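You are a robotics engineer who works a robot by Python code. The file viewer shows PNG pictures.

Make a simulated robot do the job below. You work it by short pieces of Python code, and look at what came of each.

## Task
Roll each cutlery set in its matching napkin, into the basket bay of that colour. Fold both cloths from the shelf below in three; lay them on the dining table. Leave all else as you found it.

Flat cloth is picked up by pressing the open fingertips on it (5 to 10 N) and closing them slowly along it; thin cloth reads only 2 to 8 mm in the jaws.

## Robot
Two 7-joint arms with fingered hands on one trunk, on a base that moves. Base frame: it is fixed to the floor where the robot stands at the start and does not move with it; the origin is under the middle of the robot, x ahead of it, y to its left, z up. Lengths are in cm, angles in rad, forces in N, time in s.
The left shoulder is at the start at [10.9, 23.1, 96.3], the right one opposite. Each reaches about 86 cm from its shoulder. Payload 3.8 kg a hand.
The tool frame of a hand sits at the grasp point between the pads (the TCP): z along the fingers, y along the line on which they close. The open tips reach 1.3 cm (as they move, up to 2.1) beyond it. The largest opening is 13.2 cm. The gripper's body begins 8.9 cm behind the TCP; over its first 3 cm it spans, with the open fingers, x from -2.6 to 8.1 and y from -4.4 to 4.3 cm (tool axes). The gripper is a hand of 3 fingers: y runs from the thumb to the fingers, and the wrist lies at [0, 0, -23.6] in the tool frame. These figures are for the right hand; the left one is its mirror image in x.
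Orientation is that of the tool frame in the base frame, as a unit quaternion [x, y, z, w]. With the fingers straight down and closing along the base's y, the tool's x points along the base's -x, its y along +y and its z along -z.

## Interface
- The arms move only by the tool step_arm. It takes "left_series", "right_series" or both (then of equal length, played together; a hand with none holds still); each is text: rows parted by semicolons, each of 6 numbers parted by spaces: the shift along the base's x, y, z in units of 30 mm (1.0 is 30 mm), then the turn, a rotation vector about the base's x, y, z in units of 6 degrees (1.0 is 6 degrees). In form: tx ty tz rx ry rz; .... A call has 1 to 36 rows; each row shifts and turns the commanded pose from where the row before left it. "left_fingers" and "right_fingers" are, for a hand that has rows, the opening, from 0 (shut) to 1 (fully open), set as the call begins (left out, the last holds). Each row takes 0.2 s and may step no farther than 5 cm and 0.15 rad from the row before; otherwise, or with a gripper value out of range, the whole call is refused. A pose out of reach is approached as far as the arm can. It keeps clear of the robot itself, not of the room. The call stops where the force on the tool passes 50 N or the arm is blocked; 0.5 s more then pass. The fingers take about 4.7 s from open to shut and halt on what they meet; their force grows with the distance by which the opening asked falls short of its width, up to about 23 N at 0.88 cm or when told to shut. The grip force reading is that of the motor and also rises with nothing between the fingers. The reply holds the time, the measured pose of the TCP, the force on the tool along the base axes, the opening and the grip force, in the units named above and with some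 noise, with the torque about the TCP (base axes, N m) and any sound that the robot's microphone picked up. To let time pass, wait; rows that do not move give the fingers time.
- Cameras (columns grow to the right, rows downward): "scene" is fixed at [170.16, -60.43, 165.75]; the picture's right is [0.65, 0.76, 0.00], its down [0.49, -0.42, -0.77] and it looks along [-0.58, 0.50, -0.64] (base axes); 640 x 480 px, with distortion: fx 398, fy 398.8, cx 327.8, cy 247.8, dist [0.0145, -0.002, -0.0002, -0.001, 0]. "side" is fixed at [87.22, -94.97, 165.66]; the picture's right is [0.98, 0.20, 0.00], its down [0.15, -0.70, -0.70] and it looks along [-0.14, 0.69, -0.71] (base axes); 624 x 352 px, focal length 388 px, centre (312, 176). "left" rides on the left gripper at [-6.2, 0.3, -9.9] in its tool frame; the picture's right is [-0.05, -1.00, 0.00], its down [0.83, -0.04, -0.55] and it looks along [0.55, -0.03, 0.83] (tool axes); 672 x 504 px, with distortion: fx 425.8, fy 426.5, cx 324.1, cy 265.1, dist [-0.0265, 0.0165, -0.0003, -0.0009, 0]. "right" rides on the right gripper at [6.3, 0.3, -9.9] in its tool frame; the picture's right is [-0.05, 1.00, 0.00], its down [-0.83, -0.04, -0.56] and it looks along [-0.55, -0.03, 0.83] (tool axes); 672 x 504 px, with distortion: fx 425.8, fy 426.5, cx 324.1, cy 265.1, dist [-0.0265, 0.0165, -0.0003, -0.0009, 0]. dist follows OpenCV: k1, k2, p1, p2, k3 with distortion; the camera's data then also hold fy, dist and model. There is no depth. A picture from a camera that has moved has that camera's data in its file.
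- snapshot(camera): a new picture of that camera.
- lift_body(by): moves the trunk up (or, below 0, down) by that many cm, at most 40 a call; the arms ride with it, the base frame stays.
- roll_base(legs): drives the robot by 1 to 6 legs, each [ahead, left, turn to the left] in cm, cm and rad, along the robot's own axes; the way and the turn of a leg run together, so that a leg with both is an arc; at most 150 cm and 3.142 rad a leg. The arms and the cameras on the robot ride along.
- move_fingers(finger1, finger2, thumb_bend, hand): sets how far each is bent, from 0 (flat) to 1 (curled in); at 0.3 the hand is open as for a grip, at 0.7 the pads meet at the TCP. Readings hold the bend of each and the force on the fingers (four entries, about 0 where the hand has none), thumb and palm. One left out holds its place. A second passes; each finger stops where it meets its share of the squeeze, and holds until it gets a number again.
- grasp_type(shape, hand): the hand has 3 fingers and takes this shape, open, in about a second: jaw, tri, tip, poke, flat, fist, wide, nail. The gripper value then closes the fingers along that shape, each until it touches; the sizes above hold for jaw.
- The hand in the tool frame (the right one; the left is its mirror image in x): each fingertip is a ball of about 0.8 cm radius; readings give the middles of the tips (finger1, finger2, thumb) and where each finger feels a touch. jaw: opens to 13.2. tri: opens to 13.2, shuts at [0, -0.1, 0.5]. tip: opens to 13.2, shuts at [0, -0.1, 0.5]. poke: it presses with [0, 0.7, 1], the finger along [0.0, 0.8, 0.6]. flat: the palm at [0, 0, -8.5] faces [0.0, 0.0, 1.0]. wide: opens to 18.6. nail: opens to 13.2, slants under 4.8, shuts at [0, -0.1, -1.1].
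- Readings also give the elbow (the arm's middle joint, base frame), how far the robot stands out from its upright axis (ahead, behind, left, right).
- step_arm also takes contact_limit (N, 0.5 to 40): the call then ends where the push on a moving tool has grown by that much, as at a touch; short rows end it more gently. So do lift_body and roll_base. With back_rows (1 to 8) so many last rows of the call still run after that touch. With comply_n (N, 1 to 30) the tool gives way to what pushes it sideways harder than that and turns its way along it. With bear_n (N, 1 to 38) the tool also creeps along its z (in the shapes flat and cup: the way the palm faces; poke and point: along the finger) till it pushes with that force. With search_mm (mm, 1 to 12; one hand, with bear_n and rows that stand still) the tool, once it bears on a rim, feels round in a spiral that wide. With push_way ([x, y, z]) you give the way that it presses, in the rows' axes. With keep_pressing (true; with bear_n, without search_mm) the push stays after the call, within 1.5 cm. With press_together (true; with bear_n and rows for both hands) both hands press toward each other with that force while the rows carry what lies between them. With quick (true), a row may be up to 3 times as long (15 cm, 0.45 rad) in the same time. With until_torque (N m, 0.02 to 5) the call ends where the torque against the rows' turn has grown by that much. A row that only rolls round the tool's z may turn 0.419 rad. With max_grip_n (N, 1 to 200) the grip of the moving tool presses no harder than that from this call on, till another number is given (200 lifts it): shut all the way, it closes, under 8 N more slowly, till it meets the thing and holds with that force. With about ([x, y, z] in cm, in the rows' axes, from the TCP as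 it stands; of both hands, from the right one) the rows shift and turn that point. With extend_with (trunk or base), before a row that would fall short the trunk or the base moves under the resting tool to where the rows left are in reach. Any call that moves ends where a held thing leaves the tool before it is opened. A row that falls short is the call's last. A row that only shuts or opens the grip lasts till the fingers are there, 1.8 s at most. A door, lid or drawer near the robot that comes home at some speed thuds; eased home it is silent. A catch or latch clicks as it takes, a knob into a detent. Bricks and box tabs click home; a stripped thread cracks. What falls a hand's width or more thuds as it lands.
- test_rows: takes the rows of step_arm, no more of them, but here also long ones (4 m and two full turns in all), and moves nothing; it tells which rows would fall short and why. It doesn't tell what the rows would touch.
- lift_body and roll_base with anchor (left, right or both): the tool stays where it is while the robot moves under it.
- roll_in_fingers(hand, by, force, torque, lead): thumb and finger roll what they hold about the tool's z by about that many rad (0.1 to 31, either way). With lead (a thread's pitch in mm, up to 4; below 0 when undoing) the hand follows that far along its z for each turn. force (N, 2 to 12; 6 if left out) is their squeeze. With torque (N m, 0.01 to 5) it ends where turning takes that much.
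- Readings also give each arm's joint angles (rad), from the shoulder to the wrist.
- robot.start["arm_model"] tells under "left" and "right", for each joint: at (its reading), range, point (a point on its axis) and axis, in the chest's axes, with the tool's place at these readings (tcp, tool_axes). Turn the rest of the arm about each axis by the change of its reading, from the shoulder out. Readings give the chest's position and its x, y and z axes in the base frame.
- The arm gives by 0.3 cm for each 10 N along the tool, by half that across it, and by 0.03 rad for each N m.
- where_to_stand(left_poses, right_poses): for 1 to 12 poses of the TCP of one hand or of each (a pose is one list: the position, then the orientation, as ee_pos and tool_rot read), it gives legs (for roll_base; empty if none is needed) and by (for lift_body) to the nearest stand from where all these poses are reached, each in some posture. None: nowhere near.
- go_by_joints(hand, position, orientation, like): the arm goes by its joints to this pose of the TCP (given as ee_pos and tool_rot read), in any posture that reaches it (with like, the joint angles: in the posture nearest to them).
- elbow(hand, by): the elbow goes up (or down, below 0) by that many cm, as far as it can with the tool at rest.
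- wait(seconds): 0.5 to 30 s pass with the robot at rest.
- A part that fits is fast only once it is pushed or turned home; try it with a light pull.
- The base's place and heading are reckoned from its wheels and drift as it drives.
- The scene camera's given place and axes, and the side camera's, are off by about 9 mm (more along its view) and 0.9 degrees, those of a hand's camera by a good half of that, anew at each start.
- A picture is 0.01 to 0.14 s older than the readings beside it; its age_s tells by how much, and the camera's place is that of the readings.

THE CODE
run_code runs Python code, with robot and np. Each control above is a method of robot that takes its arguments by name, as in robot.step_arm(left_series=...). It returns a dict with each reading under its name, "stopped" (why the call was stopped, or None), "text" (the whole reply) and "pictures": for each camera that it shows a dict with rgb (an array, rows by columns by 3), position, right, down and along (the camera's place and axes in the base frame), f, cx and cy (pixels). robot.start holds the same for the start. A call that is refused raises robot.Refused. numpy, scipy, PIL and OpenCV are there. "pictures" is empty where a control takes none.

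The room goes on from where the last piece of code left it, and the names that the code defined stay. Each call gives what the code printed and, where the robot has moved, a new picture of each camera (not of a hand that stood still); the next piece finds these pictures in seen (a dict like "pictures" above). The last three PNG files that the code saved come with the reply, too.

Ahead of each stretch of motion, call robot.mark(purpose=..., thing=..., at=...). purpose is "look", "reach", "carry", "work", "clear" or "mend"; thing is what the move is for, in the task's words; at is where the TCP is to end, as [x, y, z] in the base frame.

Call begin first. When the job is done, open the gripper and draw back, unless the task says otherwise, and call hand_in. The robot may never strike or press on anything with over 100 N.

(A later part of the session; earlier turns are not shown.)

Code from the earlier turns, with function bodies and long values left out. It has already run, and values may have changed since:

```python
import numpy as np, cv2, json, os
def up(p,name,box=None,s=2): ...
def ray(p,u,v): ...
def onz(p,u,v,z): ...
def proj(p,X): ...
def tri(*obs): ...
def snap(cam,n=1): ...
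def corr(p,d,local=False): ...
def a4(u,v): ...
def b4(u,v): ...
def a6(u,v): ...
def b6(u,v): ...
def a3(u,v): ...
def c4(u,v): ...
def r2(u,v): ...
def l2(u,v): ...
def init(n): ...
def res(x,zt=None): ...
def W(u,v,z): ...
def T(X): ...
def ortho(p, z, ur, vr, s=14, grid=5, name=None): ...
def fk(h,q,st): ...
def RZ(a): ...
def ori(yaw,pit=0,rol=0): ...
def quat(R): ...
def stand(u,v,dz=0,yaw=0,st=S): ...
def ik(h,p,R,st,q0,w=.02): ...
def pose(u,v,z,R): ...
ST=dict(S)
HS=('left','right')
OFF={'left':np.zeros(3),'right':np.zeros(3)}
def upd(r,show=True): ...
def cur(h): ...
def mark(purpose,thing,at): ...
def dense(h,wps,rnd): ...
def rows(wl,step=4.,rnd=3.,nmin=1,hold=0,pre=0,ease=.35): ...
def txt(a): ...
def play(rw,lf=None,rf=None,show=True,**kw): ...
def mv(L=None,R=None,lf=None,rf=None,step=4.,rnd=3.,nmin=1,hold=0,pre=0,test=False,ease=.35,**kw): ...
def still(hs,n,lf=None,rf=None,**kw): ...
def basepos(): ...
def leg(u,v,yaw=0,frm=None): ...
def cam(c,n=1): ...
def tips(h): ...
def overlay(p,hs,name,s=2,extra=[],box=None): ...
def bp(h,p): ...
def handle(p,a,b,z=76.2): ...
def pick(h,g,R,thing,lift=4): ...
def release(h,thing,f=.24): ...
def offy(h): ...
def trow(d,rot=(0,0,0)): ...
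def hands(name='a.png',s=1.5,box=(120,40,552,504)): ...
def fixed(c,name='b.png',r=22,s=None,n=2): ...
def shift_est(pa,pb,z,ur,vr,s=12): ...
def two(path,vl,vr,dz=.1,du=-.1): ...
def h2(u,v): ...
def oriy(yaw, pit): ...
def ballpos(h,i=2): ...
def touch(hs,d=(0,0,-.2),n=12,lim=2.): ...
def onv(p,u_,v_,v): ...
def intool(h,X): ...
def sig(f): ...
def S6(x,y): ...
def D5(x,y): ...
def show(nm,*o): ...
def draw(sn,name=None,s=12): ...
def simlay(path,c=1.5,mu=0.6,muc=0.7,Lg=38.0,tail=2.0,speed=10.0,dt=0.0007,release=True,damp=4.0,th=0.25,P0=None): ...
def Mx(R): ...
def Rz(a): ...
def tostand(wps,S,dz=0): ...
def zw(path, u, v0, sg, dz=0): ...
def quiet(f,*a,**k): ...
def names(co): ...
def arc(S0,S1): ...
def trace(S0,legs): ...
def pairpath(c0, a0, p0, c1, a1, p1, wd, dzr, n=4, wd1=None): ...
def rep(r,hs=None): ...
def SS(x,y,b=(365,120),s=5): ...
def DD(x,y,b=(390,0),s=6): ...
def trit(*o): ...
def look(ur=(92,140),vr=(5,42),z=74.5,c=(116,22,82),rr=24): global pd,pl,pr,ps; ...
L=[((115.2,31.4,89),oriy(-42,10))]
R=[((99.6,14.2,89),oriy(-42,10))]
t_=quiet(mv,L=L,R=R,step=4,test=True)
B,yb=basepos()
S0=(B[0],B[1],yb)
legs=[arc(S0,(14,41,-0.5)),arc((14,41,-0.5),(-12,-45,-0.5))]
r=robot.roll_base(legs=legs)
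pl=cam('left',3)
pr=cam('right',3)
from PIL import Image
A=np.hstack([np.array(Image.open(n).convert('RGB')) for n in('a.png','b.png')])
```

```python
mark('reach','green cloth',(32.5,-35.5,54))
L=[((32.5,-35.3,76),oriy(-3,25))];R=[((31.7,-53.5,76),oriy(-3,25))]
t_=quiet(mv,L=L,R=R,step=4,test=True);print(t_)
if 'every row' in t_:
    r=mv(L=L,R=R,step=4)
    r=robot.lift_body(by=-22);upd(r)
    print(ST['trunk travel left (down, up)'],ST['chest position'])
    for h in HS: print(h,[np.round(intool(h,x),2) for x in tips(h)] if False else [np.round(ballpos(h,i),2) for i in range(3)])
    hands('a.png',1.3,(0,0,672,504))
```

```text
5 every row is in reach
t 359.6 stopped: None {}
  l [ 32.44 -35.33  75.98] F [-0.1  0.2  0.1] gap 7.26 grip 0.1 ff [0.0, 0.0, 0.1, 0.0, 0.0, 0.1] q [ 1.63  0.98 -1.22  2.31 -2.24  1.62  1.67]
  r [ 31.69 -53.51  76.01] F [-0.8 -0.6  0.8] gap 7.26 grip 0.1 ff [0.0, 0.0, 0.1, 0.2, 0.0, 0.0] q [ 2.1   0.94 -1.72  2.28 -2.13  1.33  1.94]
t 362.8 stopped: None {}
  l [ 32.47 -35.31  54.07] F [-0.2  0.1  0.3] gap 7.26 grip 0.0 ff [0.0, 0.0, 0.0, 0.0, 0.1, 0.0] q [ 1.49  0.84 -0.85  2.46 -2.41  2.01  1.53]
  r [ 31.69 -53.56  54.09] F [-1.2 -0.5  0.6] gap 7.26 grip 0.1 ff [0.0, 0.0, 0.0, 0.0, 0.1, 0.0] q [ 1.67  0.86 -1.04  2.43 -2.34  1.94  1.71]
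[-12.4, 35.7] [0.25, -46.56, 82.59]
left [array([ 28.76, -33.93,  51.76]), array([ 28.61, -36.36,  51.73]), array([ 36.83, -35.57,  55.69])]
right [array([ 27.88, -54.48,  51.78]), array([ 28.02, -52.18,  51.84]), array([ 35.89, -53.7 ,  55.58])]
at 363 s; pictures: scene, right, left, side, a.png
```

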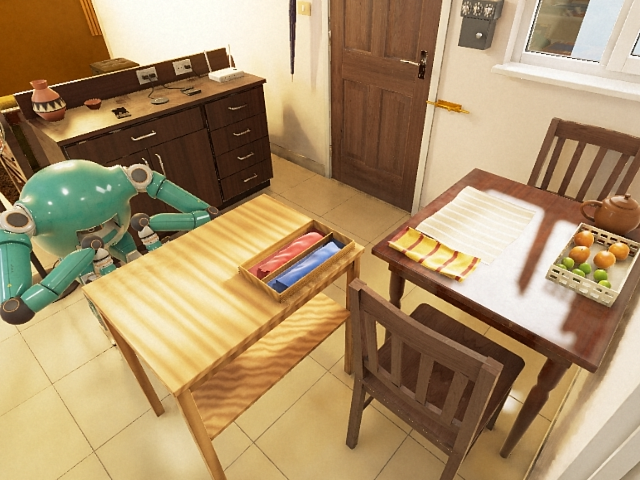

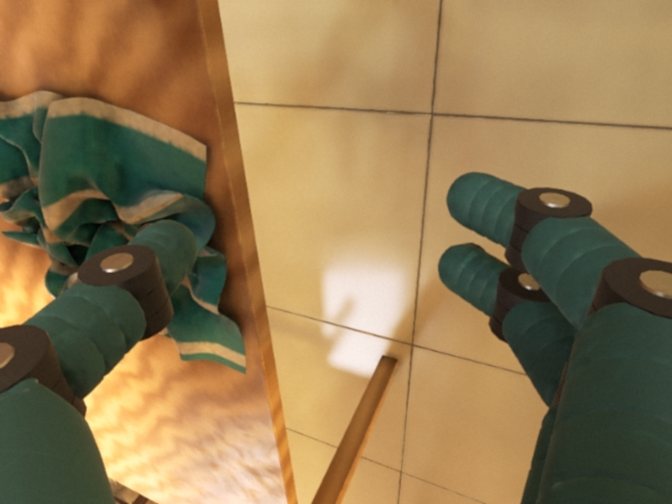

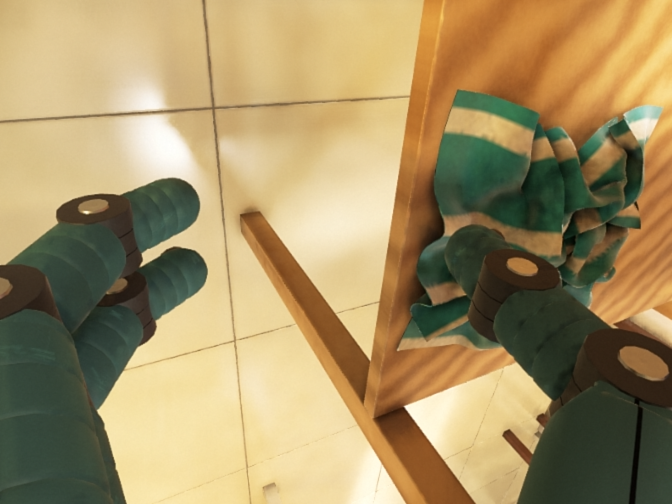

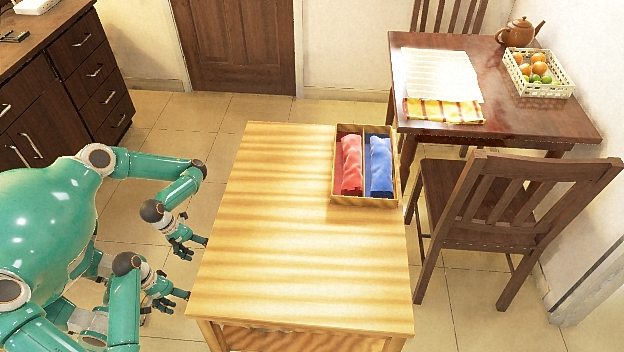

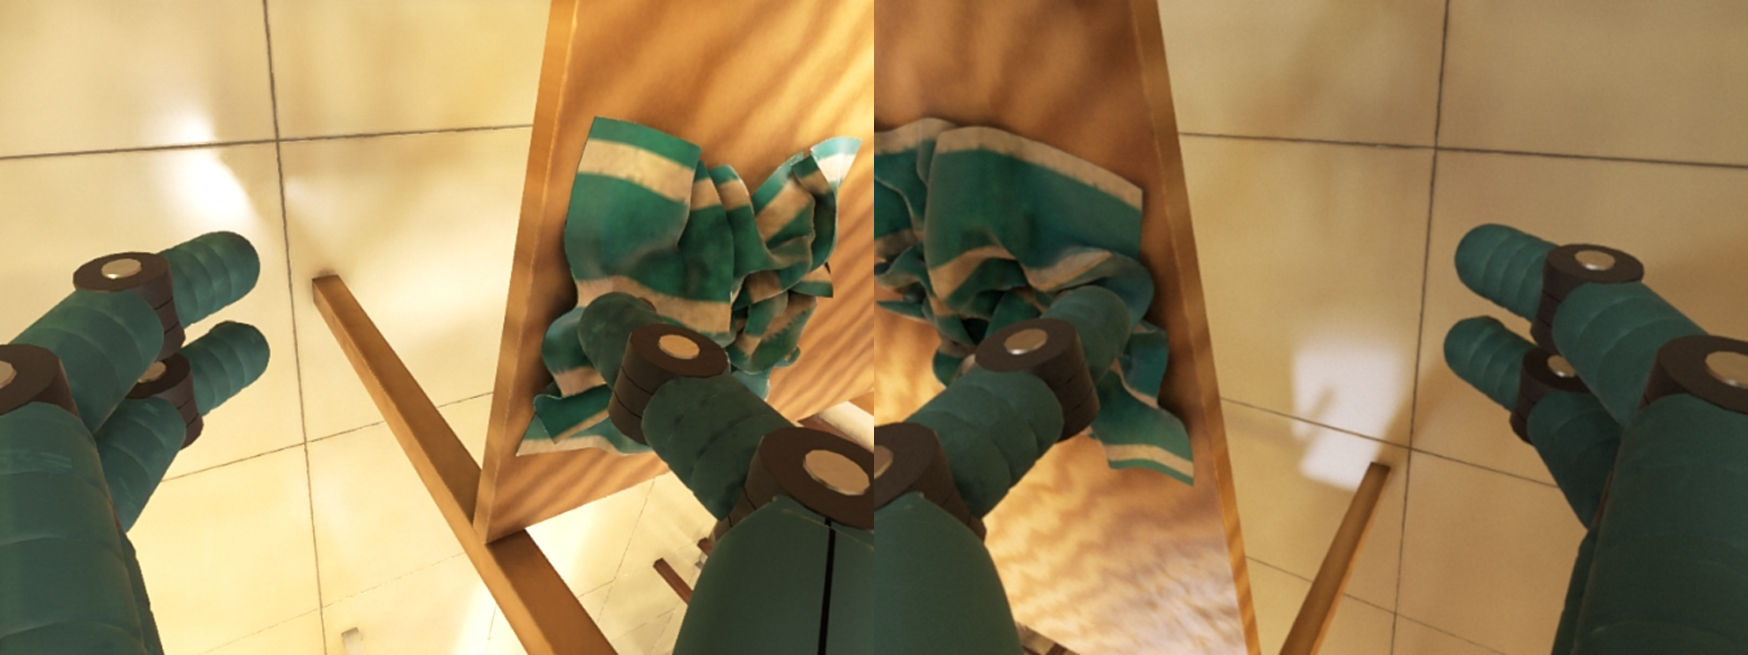

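```python
pl=cam('left',3);pr=cam('right',3)
print('Lcorner',trit((pl,457.5,90),(pr,245.5,373)))
print('Rcorner',trit((pl,397.5,350.5),(pr,206,146)))
print('Lpleat',trit((pl,539,113.5),(pr,180,360)))
for h in HS: print(h,'elbow',np.round(T(np.array(ST[h+'_elbow']))-OFF[h],1))
ortho(pl,44.0,(38,62),(-68,-25),s=20,grid=5,name='t1.png');ortho(pr,44.0,(38,62),(-68,-25),s=20,grid=5,name='t2.png')
Image.fromarray(np.vstack([np.array(Image.open(n).convert('RGB')) for n in('t1.png','t2.png')])).save('c.png')
up(pl,'a.png',(360,50,672,400),3)
up(pr,'b.png',(0,50,312,400),3)
```

```text
Lcorner (array([ 45.4, -34. ,  44.1]), [0.02, 0.02])
Rcorner (array([ 43.5, -53. ,  44.4]), [0.0, 0.0])
Lpleat (array([ 50.3, -35.4,  45.8]), [0.1, 0.1])
left elbow [25.7 -7.2 64.5]
right elbow [ 25.5 -81.7  68.3]
at 363 s; pictures: c.png, a.png, b.png
```

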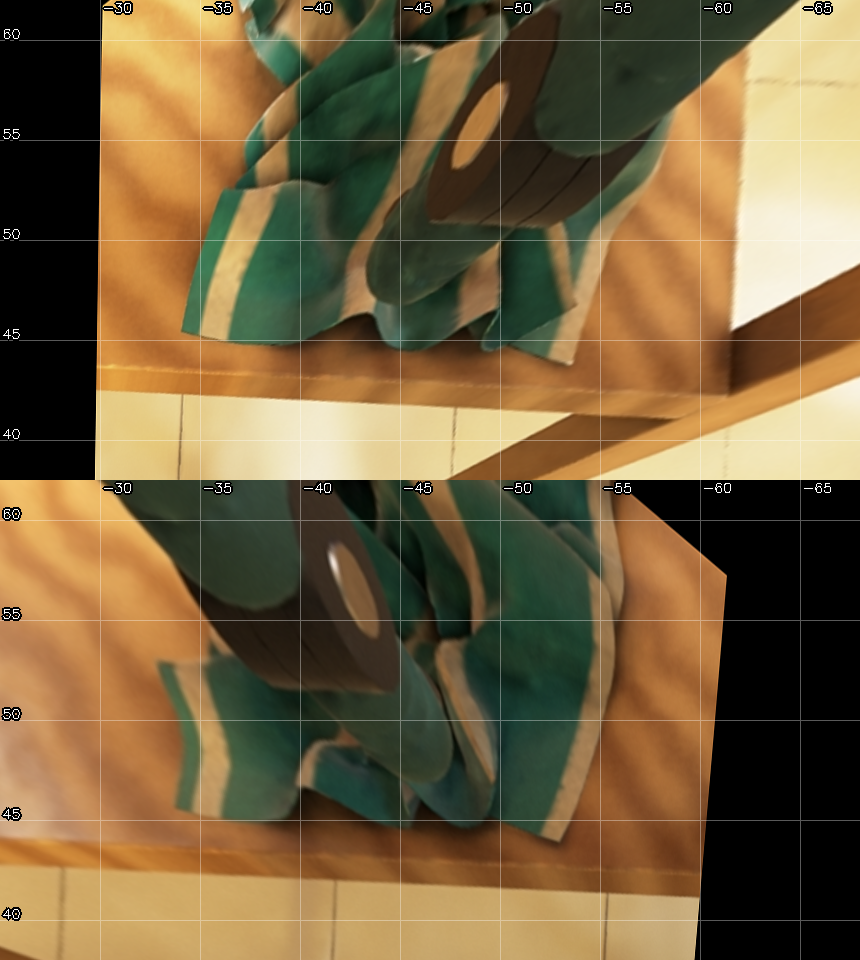

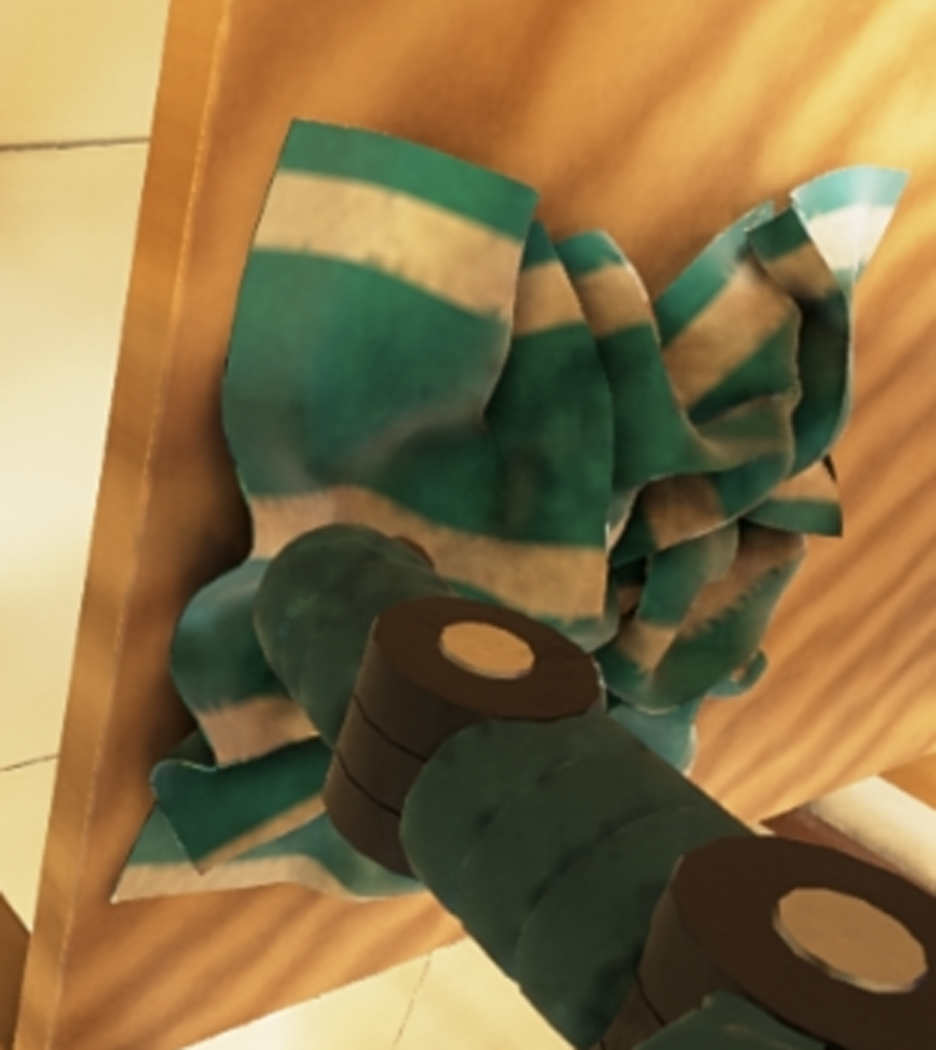

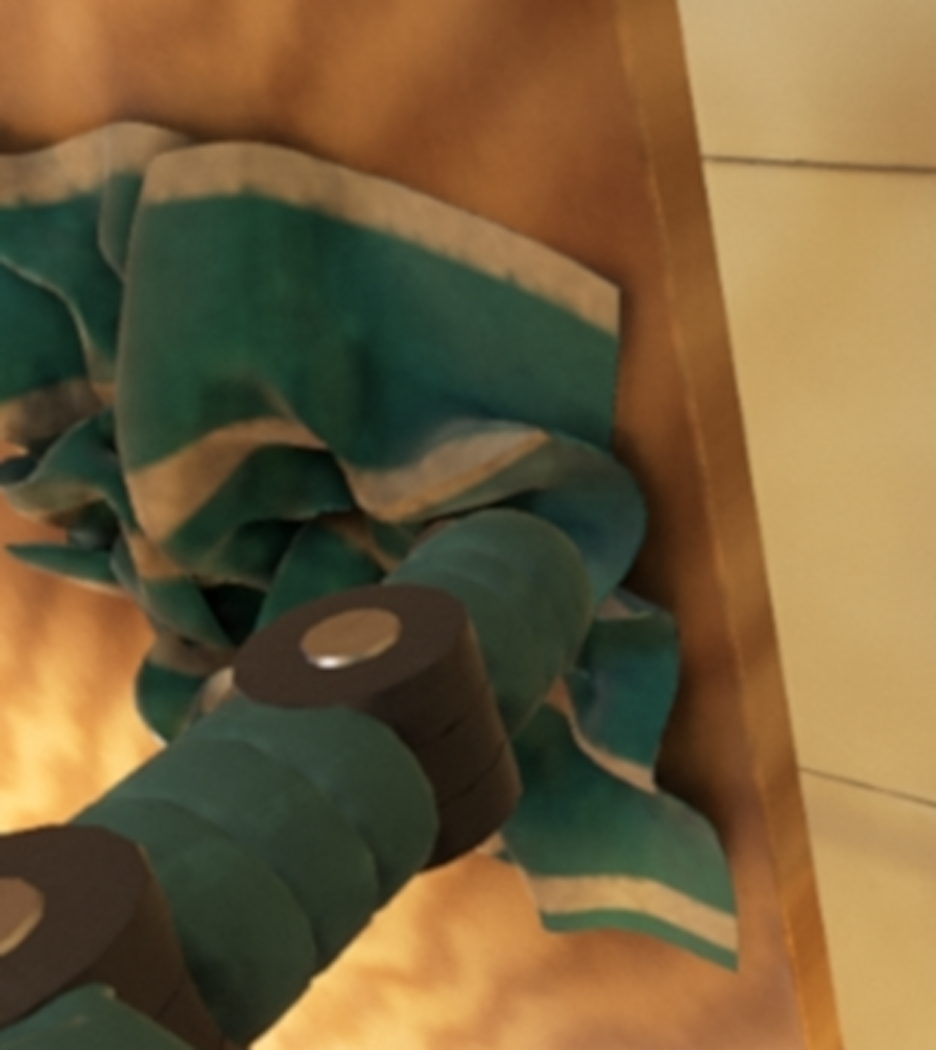

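```python
R55=oriy(-3,55)
L=[((39.5,-35.8,45),oriy(-3,52)),((45.45,-36.05,42.8),R55)]
R=[((38.3,-52.2,45),oriy(-3,52)),((43.95,-52.25,42.8),R55)]
t_=quiet(mv,L=L,R=R,step=3,rnd=2,test=True);print(t_)
if 'every row' in t_:
    mark('reach','green cloth',L[-1][0])
    r=mv(L=L,R=R,step=3,rnd=2)
    for h in HS: print(h,[np.round(ballpos(h,i),2) for i in range(3)],'elbow',np.round(T(np.array(ST[h+'_elbow']))-OFF[h],1))
    hands('a.png',1.3,(0,0,672,504))
```

```text
10 every row is in reach
t 365.7 stopped: None {}
  l [ 45.5  -36.09  42.76] F [0.  0.  0.1] gap 7.26 grip 0.1 ff [0.0, 0.0, 0.1, 0.0, 0.0, 0.0] q [ 2.41  0.49 -2.55  2.   -2.86  1.34  2.79]
  r [ 43.96 -52.25  42.73] F [-1.7 -0.7  1.1] gap 7.26 grip 0.0 ff [0.0, 0.1, 0.0, 0.0, 0.0, 0.0] q [ 2.24  0.57 -2.25  1.96 -2.86  1.46  2.51]
left [array([ 43.44, -34.81,  38.87]), array([ 43.29, -37.24,  38.85]), array([ 48.49, -36.28,  46.34])] elbow [ 34.  -24.7  83.4]
right [array([ 41.82, -53.24,  38.84]), array([ 41.93, -50.94,  38.92]), array([ 46.85, -52.34,  46.13])] elbow [ 31.9 -69.7  78.6]
at 366 s; pictures: scene, right, left, side, a.png
```

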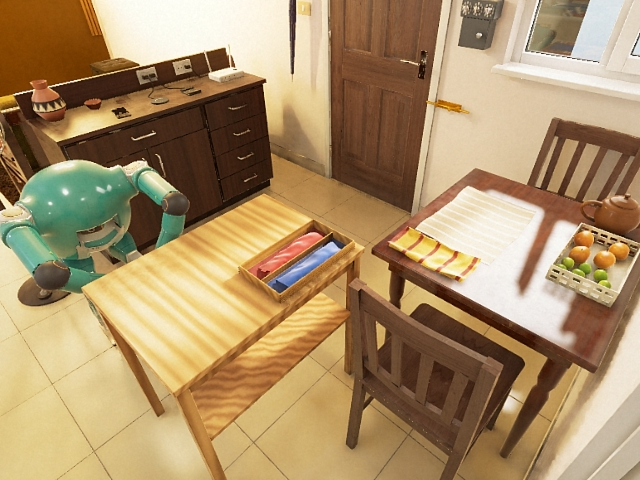

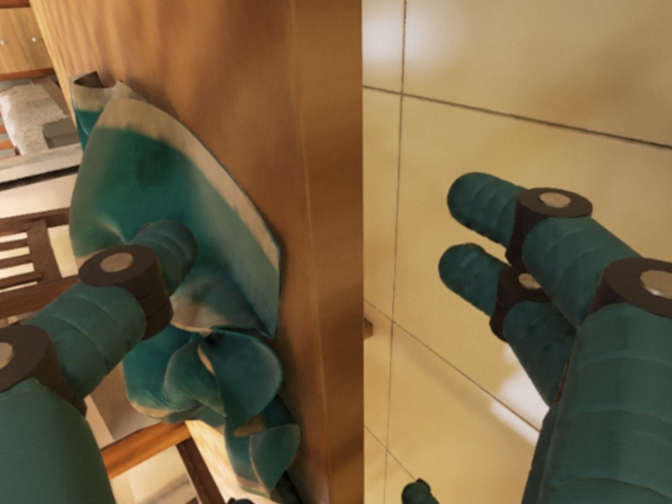

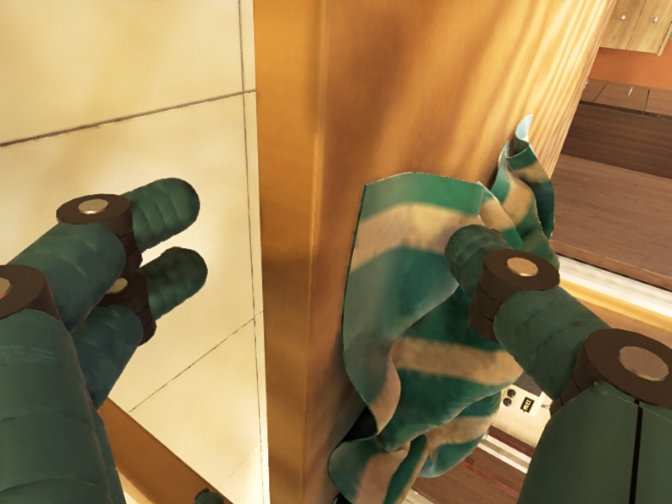

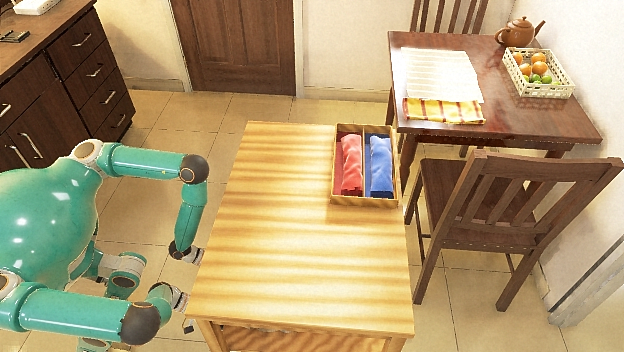

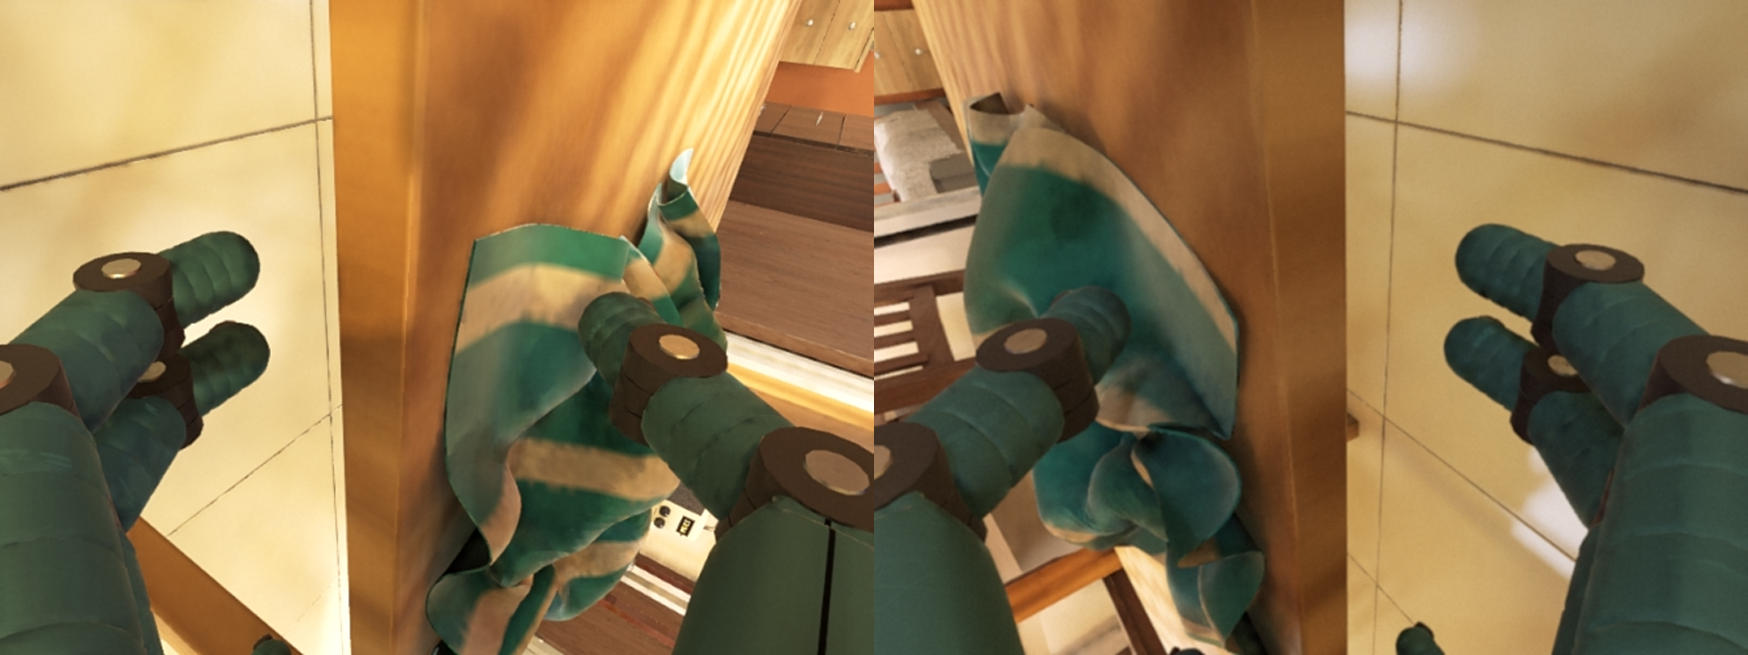

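```python
mark('work','green cloth',(45.5,-36.1,41.5))
rw={'left':[trow((0,0,-0.5)),trow((0,0,-0.4))]+[trow((0,0,0))]*2,'right':[trow((0,0,-0.4)),trow((0,0,-0.3))]+[trow((0,0,0))]*2}
r=play(rw,bear_n=3.5,push_way=[0,0,-1])
for h in HS: print(h,[np.round(ballpos(h,i),2) for i in range(3)])
hands('a.png',1.3,(0,0,672,504))
```

```text
Traceback (most recent call last):
  File "code130", line 4, in <module>
    r=play(rw,bear_n=3.5,push_way=[0,0,-1])
  File "code11", line 44, in play
    a={h+'_series':txt(rw[h][i]) for h in rw}
                       ~~~~~^^^
TypeError: only integer scalar arrays can be converted to a scalar index
at 366 s; pictures: none, as the robot has not moved
```

```python
rw={h:np.array(v) for h,v in rw.items()}
print(rw['left'])
r=play(rw,bear_n=3.5,push_way=[0,0,-1])
for h in HS: print(h,[np.round(ballpos(h,i),2) for i in range(3)])
hands('a.png',1.3,(0,0,672,504))
```

```text
[[ 0.          0.         -0.16666667  0.          0.          0.        ]
 [ 0.          0.         -0.13333333  0.          0.          0.        ]
 [ 0.          0.          0.          0.          0.          0.        ]
 [ 0.          0.          0.          0.          0.          0.        ]]
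t 366.9 stopped: None {}
  l [ 45.49 -36.1   41.36] F [-0.1  0.1  0.2] gap 7.26 grip 0.0 ff [0.0, 0.0, 0.1, 0.1, 0.0, 0.0] q [ 2.37  0.47 -2.54  1.96 -2.87  1.35  2.79]
  r [ 43.99 -52.27  42.14] F [-1.4 -0.2  1.3] gap 7.26 grip 0.1 ff [0.0, 0.0, 0.1, 0.1, 0.0, 0.1] q [ 2.22  0.57 -2.25  1.95 -2.87  1.46  2.51]
left [array([ 43.45, -34.8 ,  37.47]), array([ 43.31, -37.22,  37.43]), array([ 48.45, -36.31,  44.96])]
right [array([ 41.85, -53.26,  38.25]), array([ 41.96, -50.95,  38.33]), array([ 46.88, -52.35,  45.54])]
at 367 s; pictures: scene, right, left, side, a.png
```

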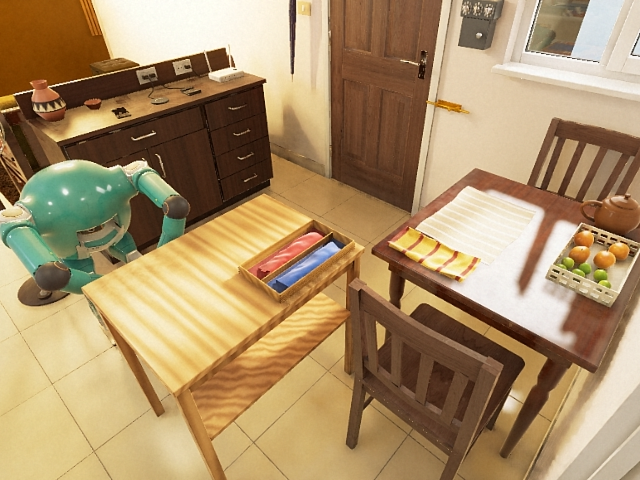

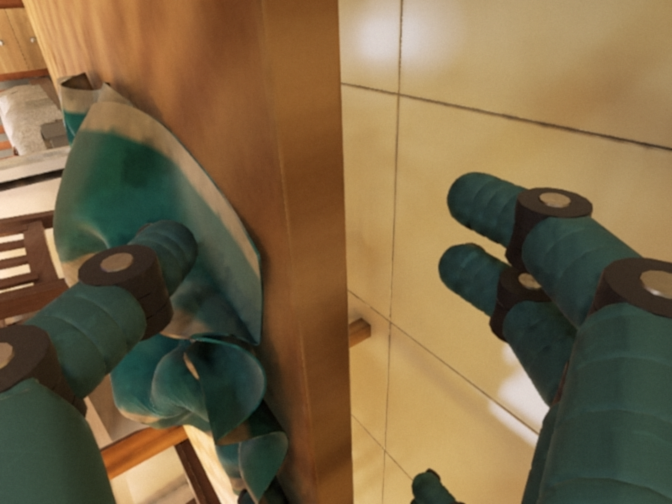

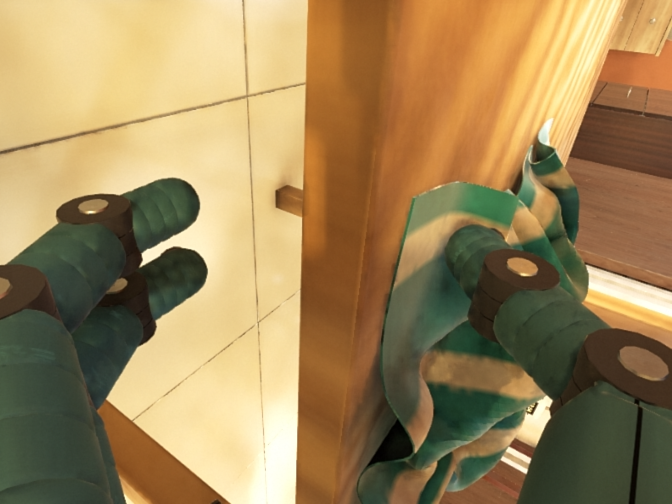

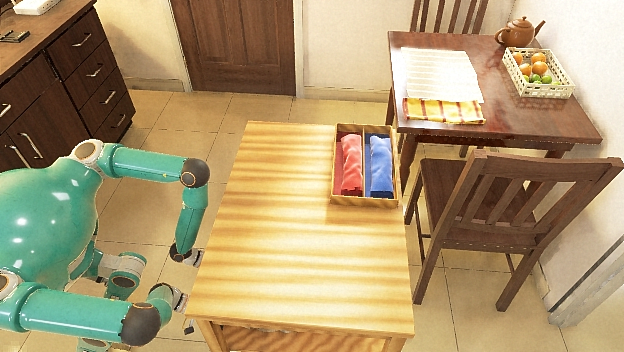

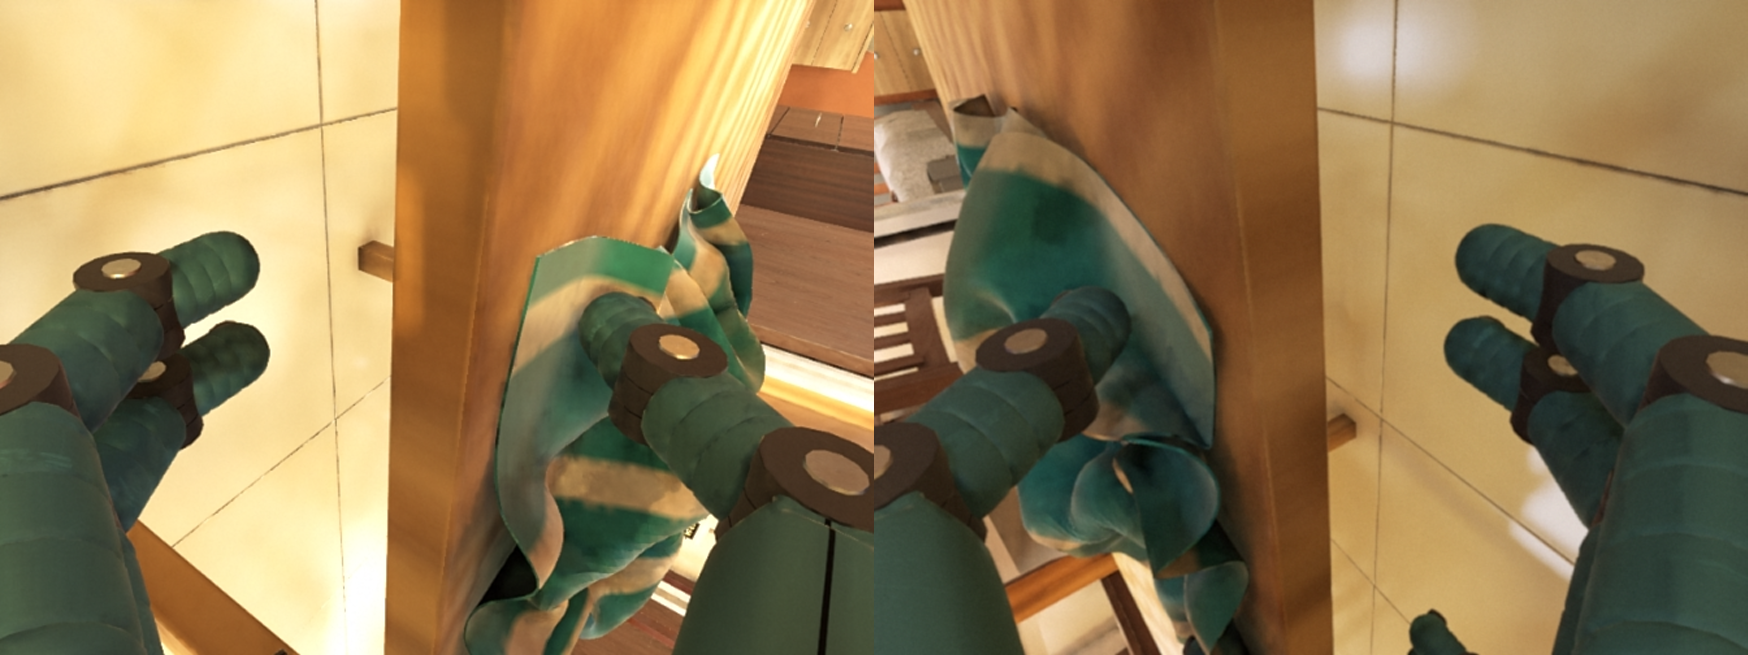

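```python
r=still(HS,5,bear_n=5,push_way=[0,0,-1])
print(r['text'][:1500])
for h in HS: print(h,[np.round(ballpos(h,i),2) for i in range(3)])
```

```text
t 368.4 stopped: None {}
  l [ 45.5  -36.22  40.91] F [0.6 0.3 3.8] gap 7.34 grip 0.1 ff [0.0, 0.1, 0.0, 0.0, 0.0, 0.0] q [ 2.35  0.47 -2.54  1.95 -2.88  1.35  2.79]
  r [ 43.94 -52.27  41.7 ] F [-1.4 -0.7  1.1] gap 7.26 grip 0.1 ff [0.0, 0.0, 0.0, 0.0, 0.0, 0.0] q [ 2.21  0.56 -2.25  1.94 -2.88  1.46  2.51]
t: 368.4
left_ee_pos: [48.51, -33.32, 40.91]
left_tool_rot: [0.643, -0.608, 0.319, -0.339]
left_contact_force: [0.6, 0.4, 3.8]
left_mean force: [-0.26, 0.15, 2.32]
left_torque: [-0.03, -0.08, 0.0]
left_finger_gap: 7.34
left_gripper_force: 0.1
left_shape: jaw
left_bend: [0.48, 0.48, 0.48]
left_finger forces: [0.0, 0.1, 0.0, 0.0, 0.0, 0.0]
left_fingertips: [[-1.18, 4.4, 0.5], [1.25, 4.43, 0.51], [0.02, -4.82, 0.31]]
left_joint angles: [2.354, 0.466, -2.541, 1.946, -2.878, 1.351, 2.786]
left_elbow: [35.8, -23.39, 81.31]
right_ee_pos: [48.77, -49.44, 41.7]
right_tool_rot: [0.645, -0.609, 0.316, -0.338]
right_contact_force: [-1.3, -0.9, 1.1]
right_mean force: [-1.45, -0.85, 1.12]
right_torque: [0.08, 0.0, 0.11]
right_finger_gap: 7.26
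right_gripper_force: 0.1
right_shape: jaw
right_bend: [0.48, 0.48, 0.48]
right_finger forces: [0.0, 0.0, 0.0, 0.0, 0.0, 0.0]
right_fingertips: [[1.12, 4.38, 0.51], [-1.19, 4.33, 0.46], [-0.08, -4.44, 0.43]]
right_joint angles: [2.211, 0.565, -2.253, 1.937, -2.875, 1.459, 2.512]
right_elbow: [38.69, -68.1, 77.71]
left joints allow a turn about the tool's z of: [5.76, -0.175]
right joints allow a turn about the tool's z of: [0.349, -5.76]
trunk travel left (down, up): [-12.4, 35.7]
robot x, y, heading: [-9.79, -47.03, 0.072]
stands out: [63.0, 30.0, 30.0, 31.0]
chest position: [0.27, -46.54, 82.5]
chest axes: [[0.7294, 0.0505, -0.6823], [-0.0691, 0.9976, 0.0], [0.6806, 0.0471, 0.7311]]
left [array([ 43.49, -34.92,  37.  ]), array([ 43.34, -37.35,  36.97]), array([ 48.48, -36.42,  44.71])]
right [array([ 41.79, -53.26,  37.81]), array([ 41.91, -50.95,  37.89]), array([ 46.83, -52.36,  45.1 ])]
at 368 s; pictures: scene, right, left, side
```

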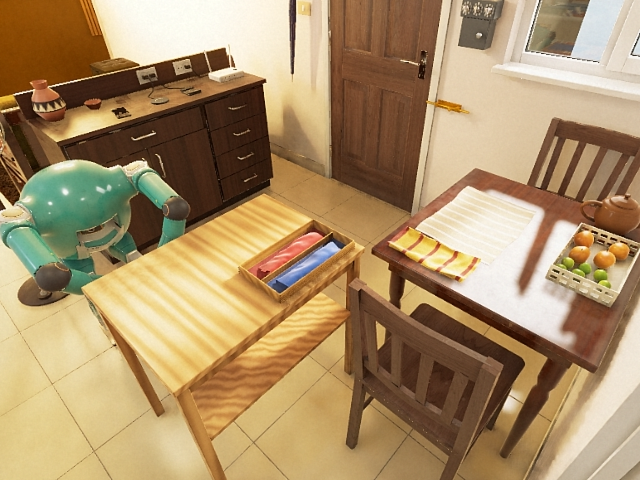

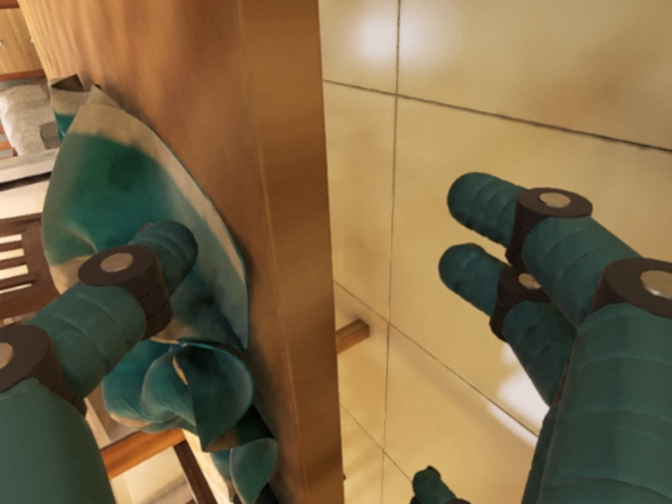

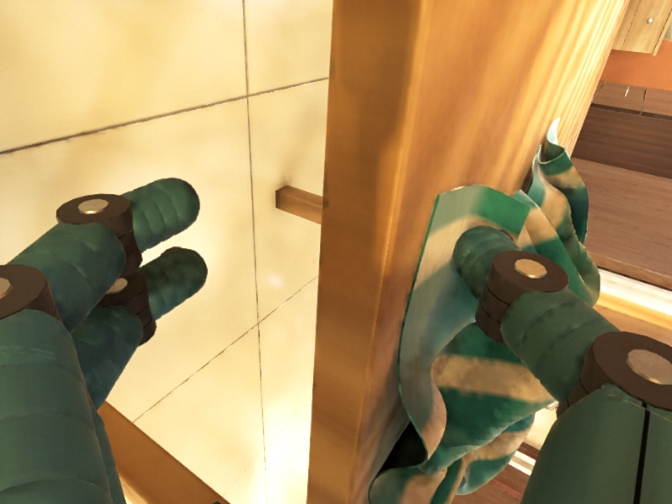

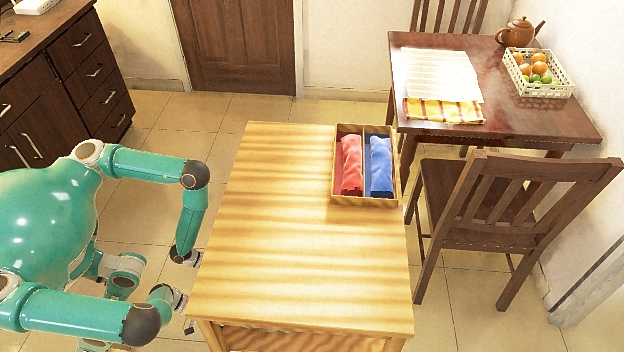

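```python
r=mv(R=[((43.95,-52.27,40.95),R55)],step=0.5)
fz=ST['right_contact_force'][2]
print(fz,np.round(ballpos('right',2),2))
if fz>2.8:
    mark('work','green cloth',(41,-35.6,40.9))
    pL=cur('left')[0];pR=cur('right')[0]
    r=mv(L=[((pL[0]-4.5,pL[1]+0.5,pL[2]-0.05),R55)],R=[((pR[0]-3.75,pR[1]-0.3,pR[2]-0.05),R55)],step=0.7)
    for h in HS: print(h,[np.round(ballpos(h,i),2) for i in range(3)])
hands('a.png',1.3,(0,0,672,504))
```

```text
t 369.5 stopped: None {}
  r [ 43.93 -52.22  41.11] F [-2.1 -0.6  3.8] gap 7.39 grip 0.1 ff [0.0, 0.0, 0.0, 0.1, 0.0, 0.0] q [ 2.22  0.54 -2.28  1.91 -2.87  1.44  2.54]
3.8 [ 46.96 -52.41  44.69]
t 371.8 stopped: None {}
  l [ 41.14 -35.79  41.14] F [ 1.8 -0.   7.6] gap 7.28 grip 0.1 ff [0.0, 0.0, 0.0, 0.1, 0.0, 0.0] q [ 2.34  0.42 -2.56  2.05 -2.86  1.49  2.86]
  r [ 40.3  -52.49  41.2 ] F [-0.5 -0.3  6.8] gap 7.17 grip 0.0 ff [0.0, 0.0, 0.0, 0.0, 0.0, 0.0] q [ 2.22  0.49 -2.32  2.   -2.86  1.56  2.62]
left [array([ 39.13, -34.52,  37.22]), array([ 38.99, -36.94,  37.2 ]), array([ 44.02, -35.92,  44.67])]
right [array([ 38.17, -53.5 ,  37.31]), array([ 38.28, -51.19,  37.38]), array([ 43.23, -52.61,  44.71])]
at 372 s; pictures: scene, right, left, side, a.png
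```

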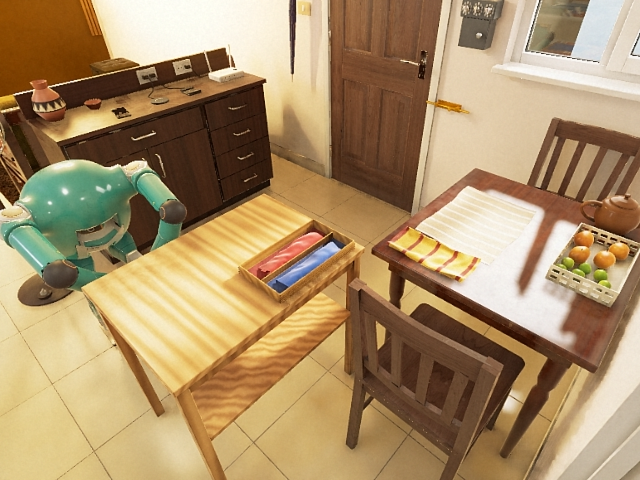

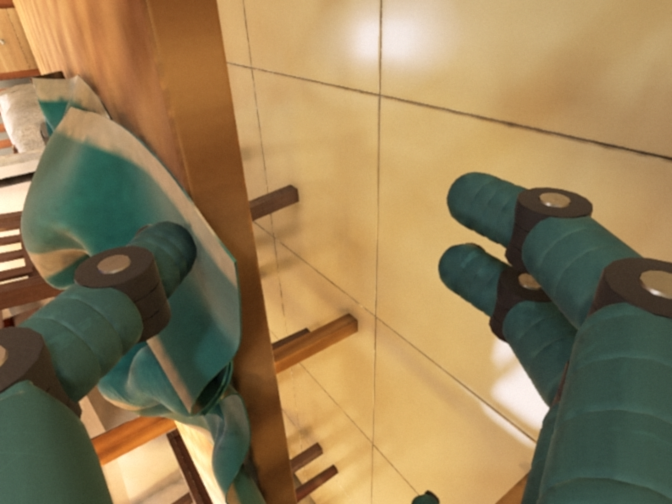

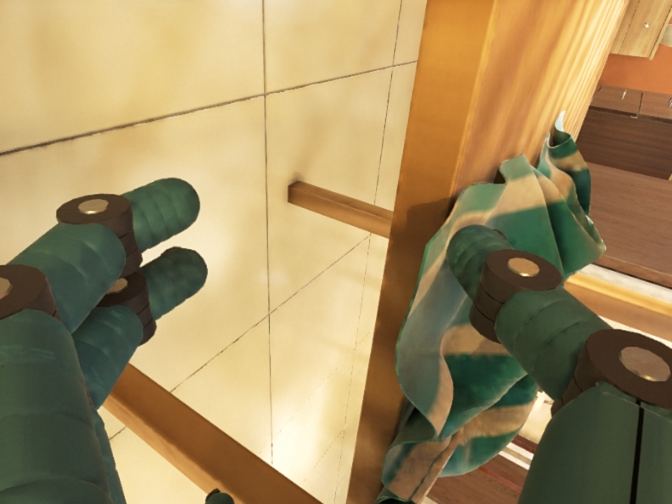

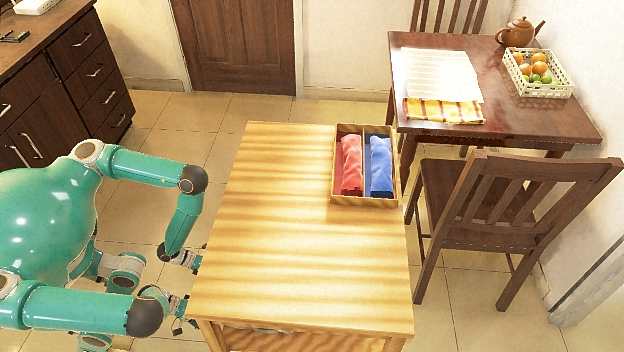

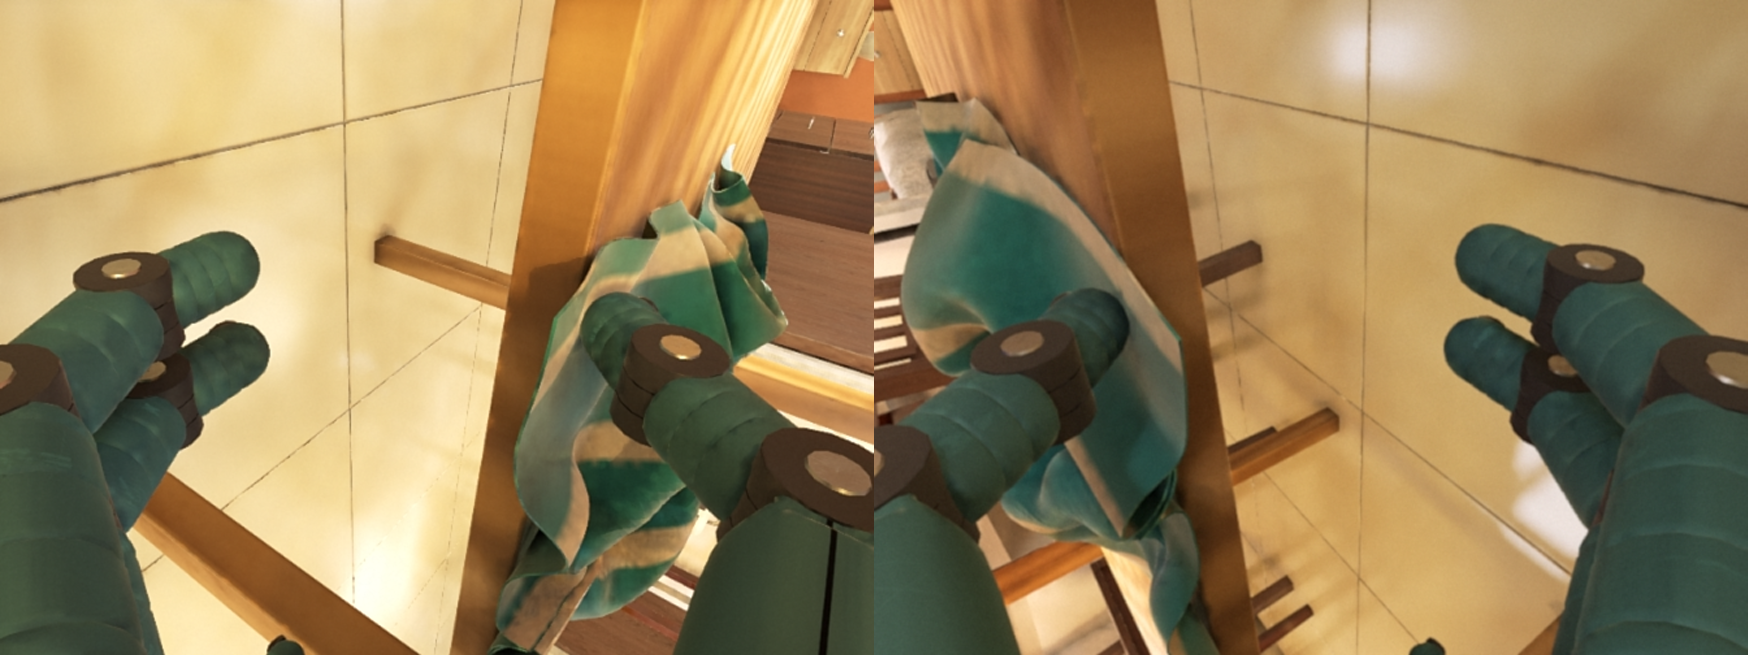

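```python
pl=cam('left',2);pr=cam('right',2)
print('camL',np.round(T(pl['position']),1),'camR',np.round(T(pr['position']),1))
print('L',[np.round(onv(pl,425,243,v),1) for v in (-33,-33.5,-34,-34.5)])
print('R',[np.round(onv(pr,236,262,v),1) for v in (-54.5,-54,-53.5,-53)])
print('edgeL',[np.round(T(onz(pl,x,y,43.85)),1) for x,y in ((470,100),(457,170))],'edgeR',[np.round(T(onz(pr,x,y,43.85)),1) for x,y in ((163,70),(186,175))])
print('botL',[np.round(T(onz(pl,x,y,41.85)),1) for x,y in ((411,100),(375,340))],'botR',[np.round(T(onz(pr,x,y,41.85)),1) for x,y in ((230,80),(265,300))])
up(pl,'a.png',(330,80,630,504),2.4);up(pr,'b.png',(0,60,300,484),2.4)
```

```text
camL [ 33.  -28.9  46.6] camR [ 31.5 -58.2  46.5]
L [array([ 39.3, -33. ,  44.6]), array([ 40. , -33.5,  44.4]), array([ 40.8, -34. ,  44.2]), array([ 41.6, -34.5,  43.9])]
R [array([ 38. , -54.5,  44.4]), array([ 38.8, -54. ,  44.1]), array([ 39.7, -53.5,  43.8]), array([ 40.6, -53. ,  43.5])]
edgeL [array([ 43. , -31.5,  43.8]), array([ 43.2, -33.2,  43.8])] edgeR [array([ 41.6, -57.4,  43.8]), array([ 41.9, -55. ,  43.8])]
botL [array([ 44.4, -32.1,  41.8]), array([ 44.2, -41.3,  41.8])] botR [array([ 42.9, -56.8,  41.8]), array([ 43.2, -49.6,  41.8])]
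at 372 s; pictures: a.png, b.png
```

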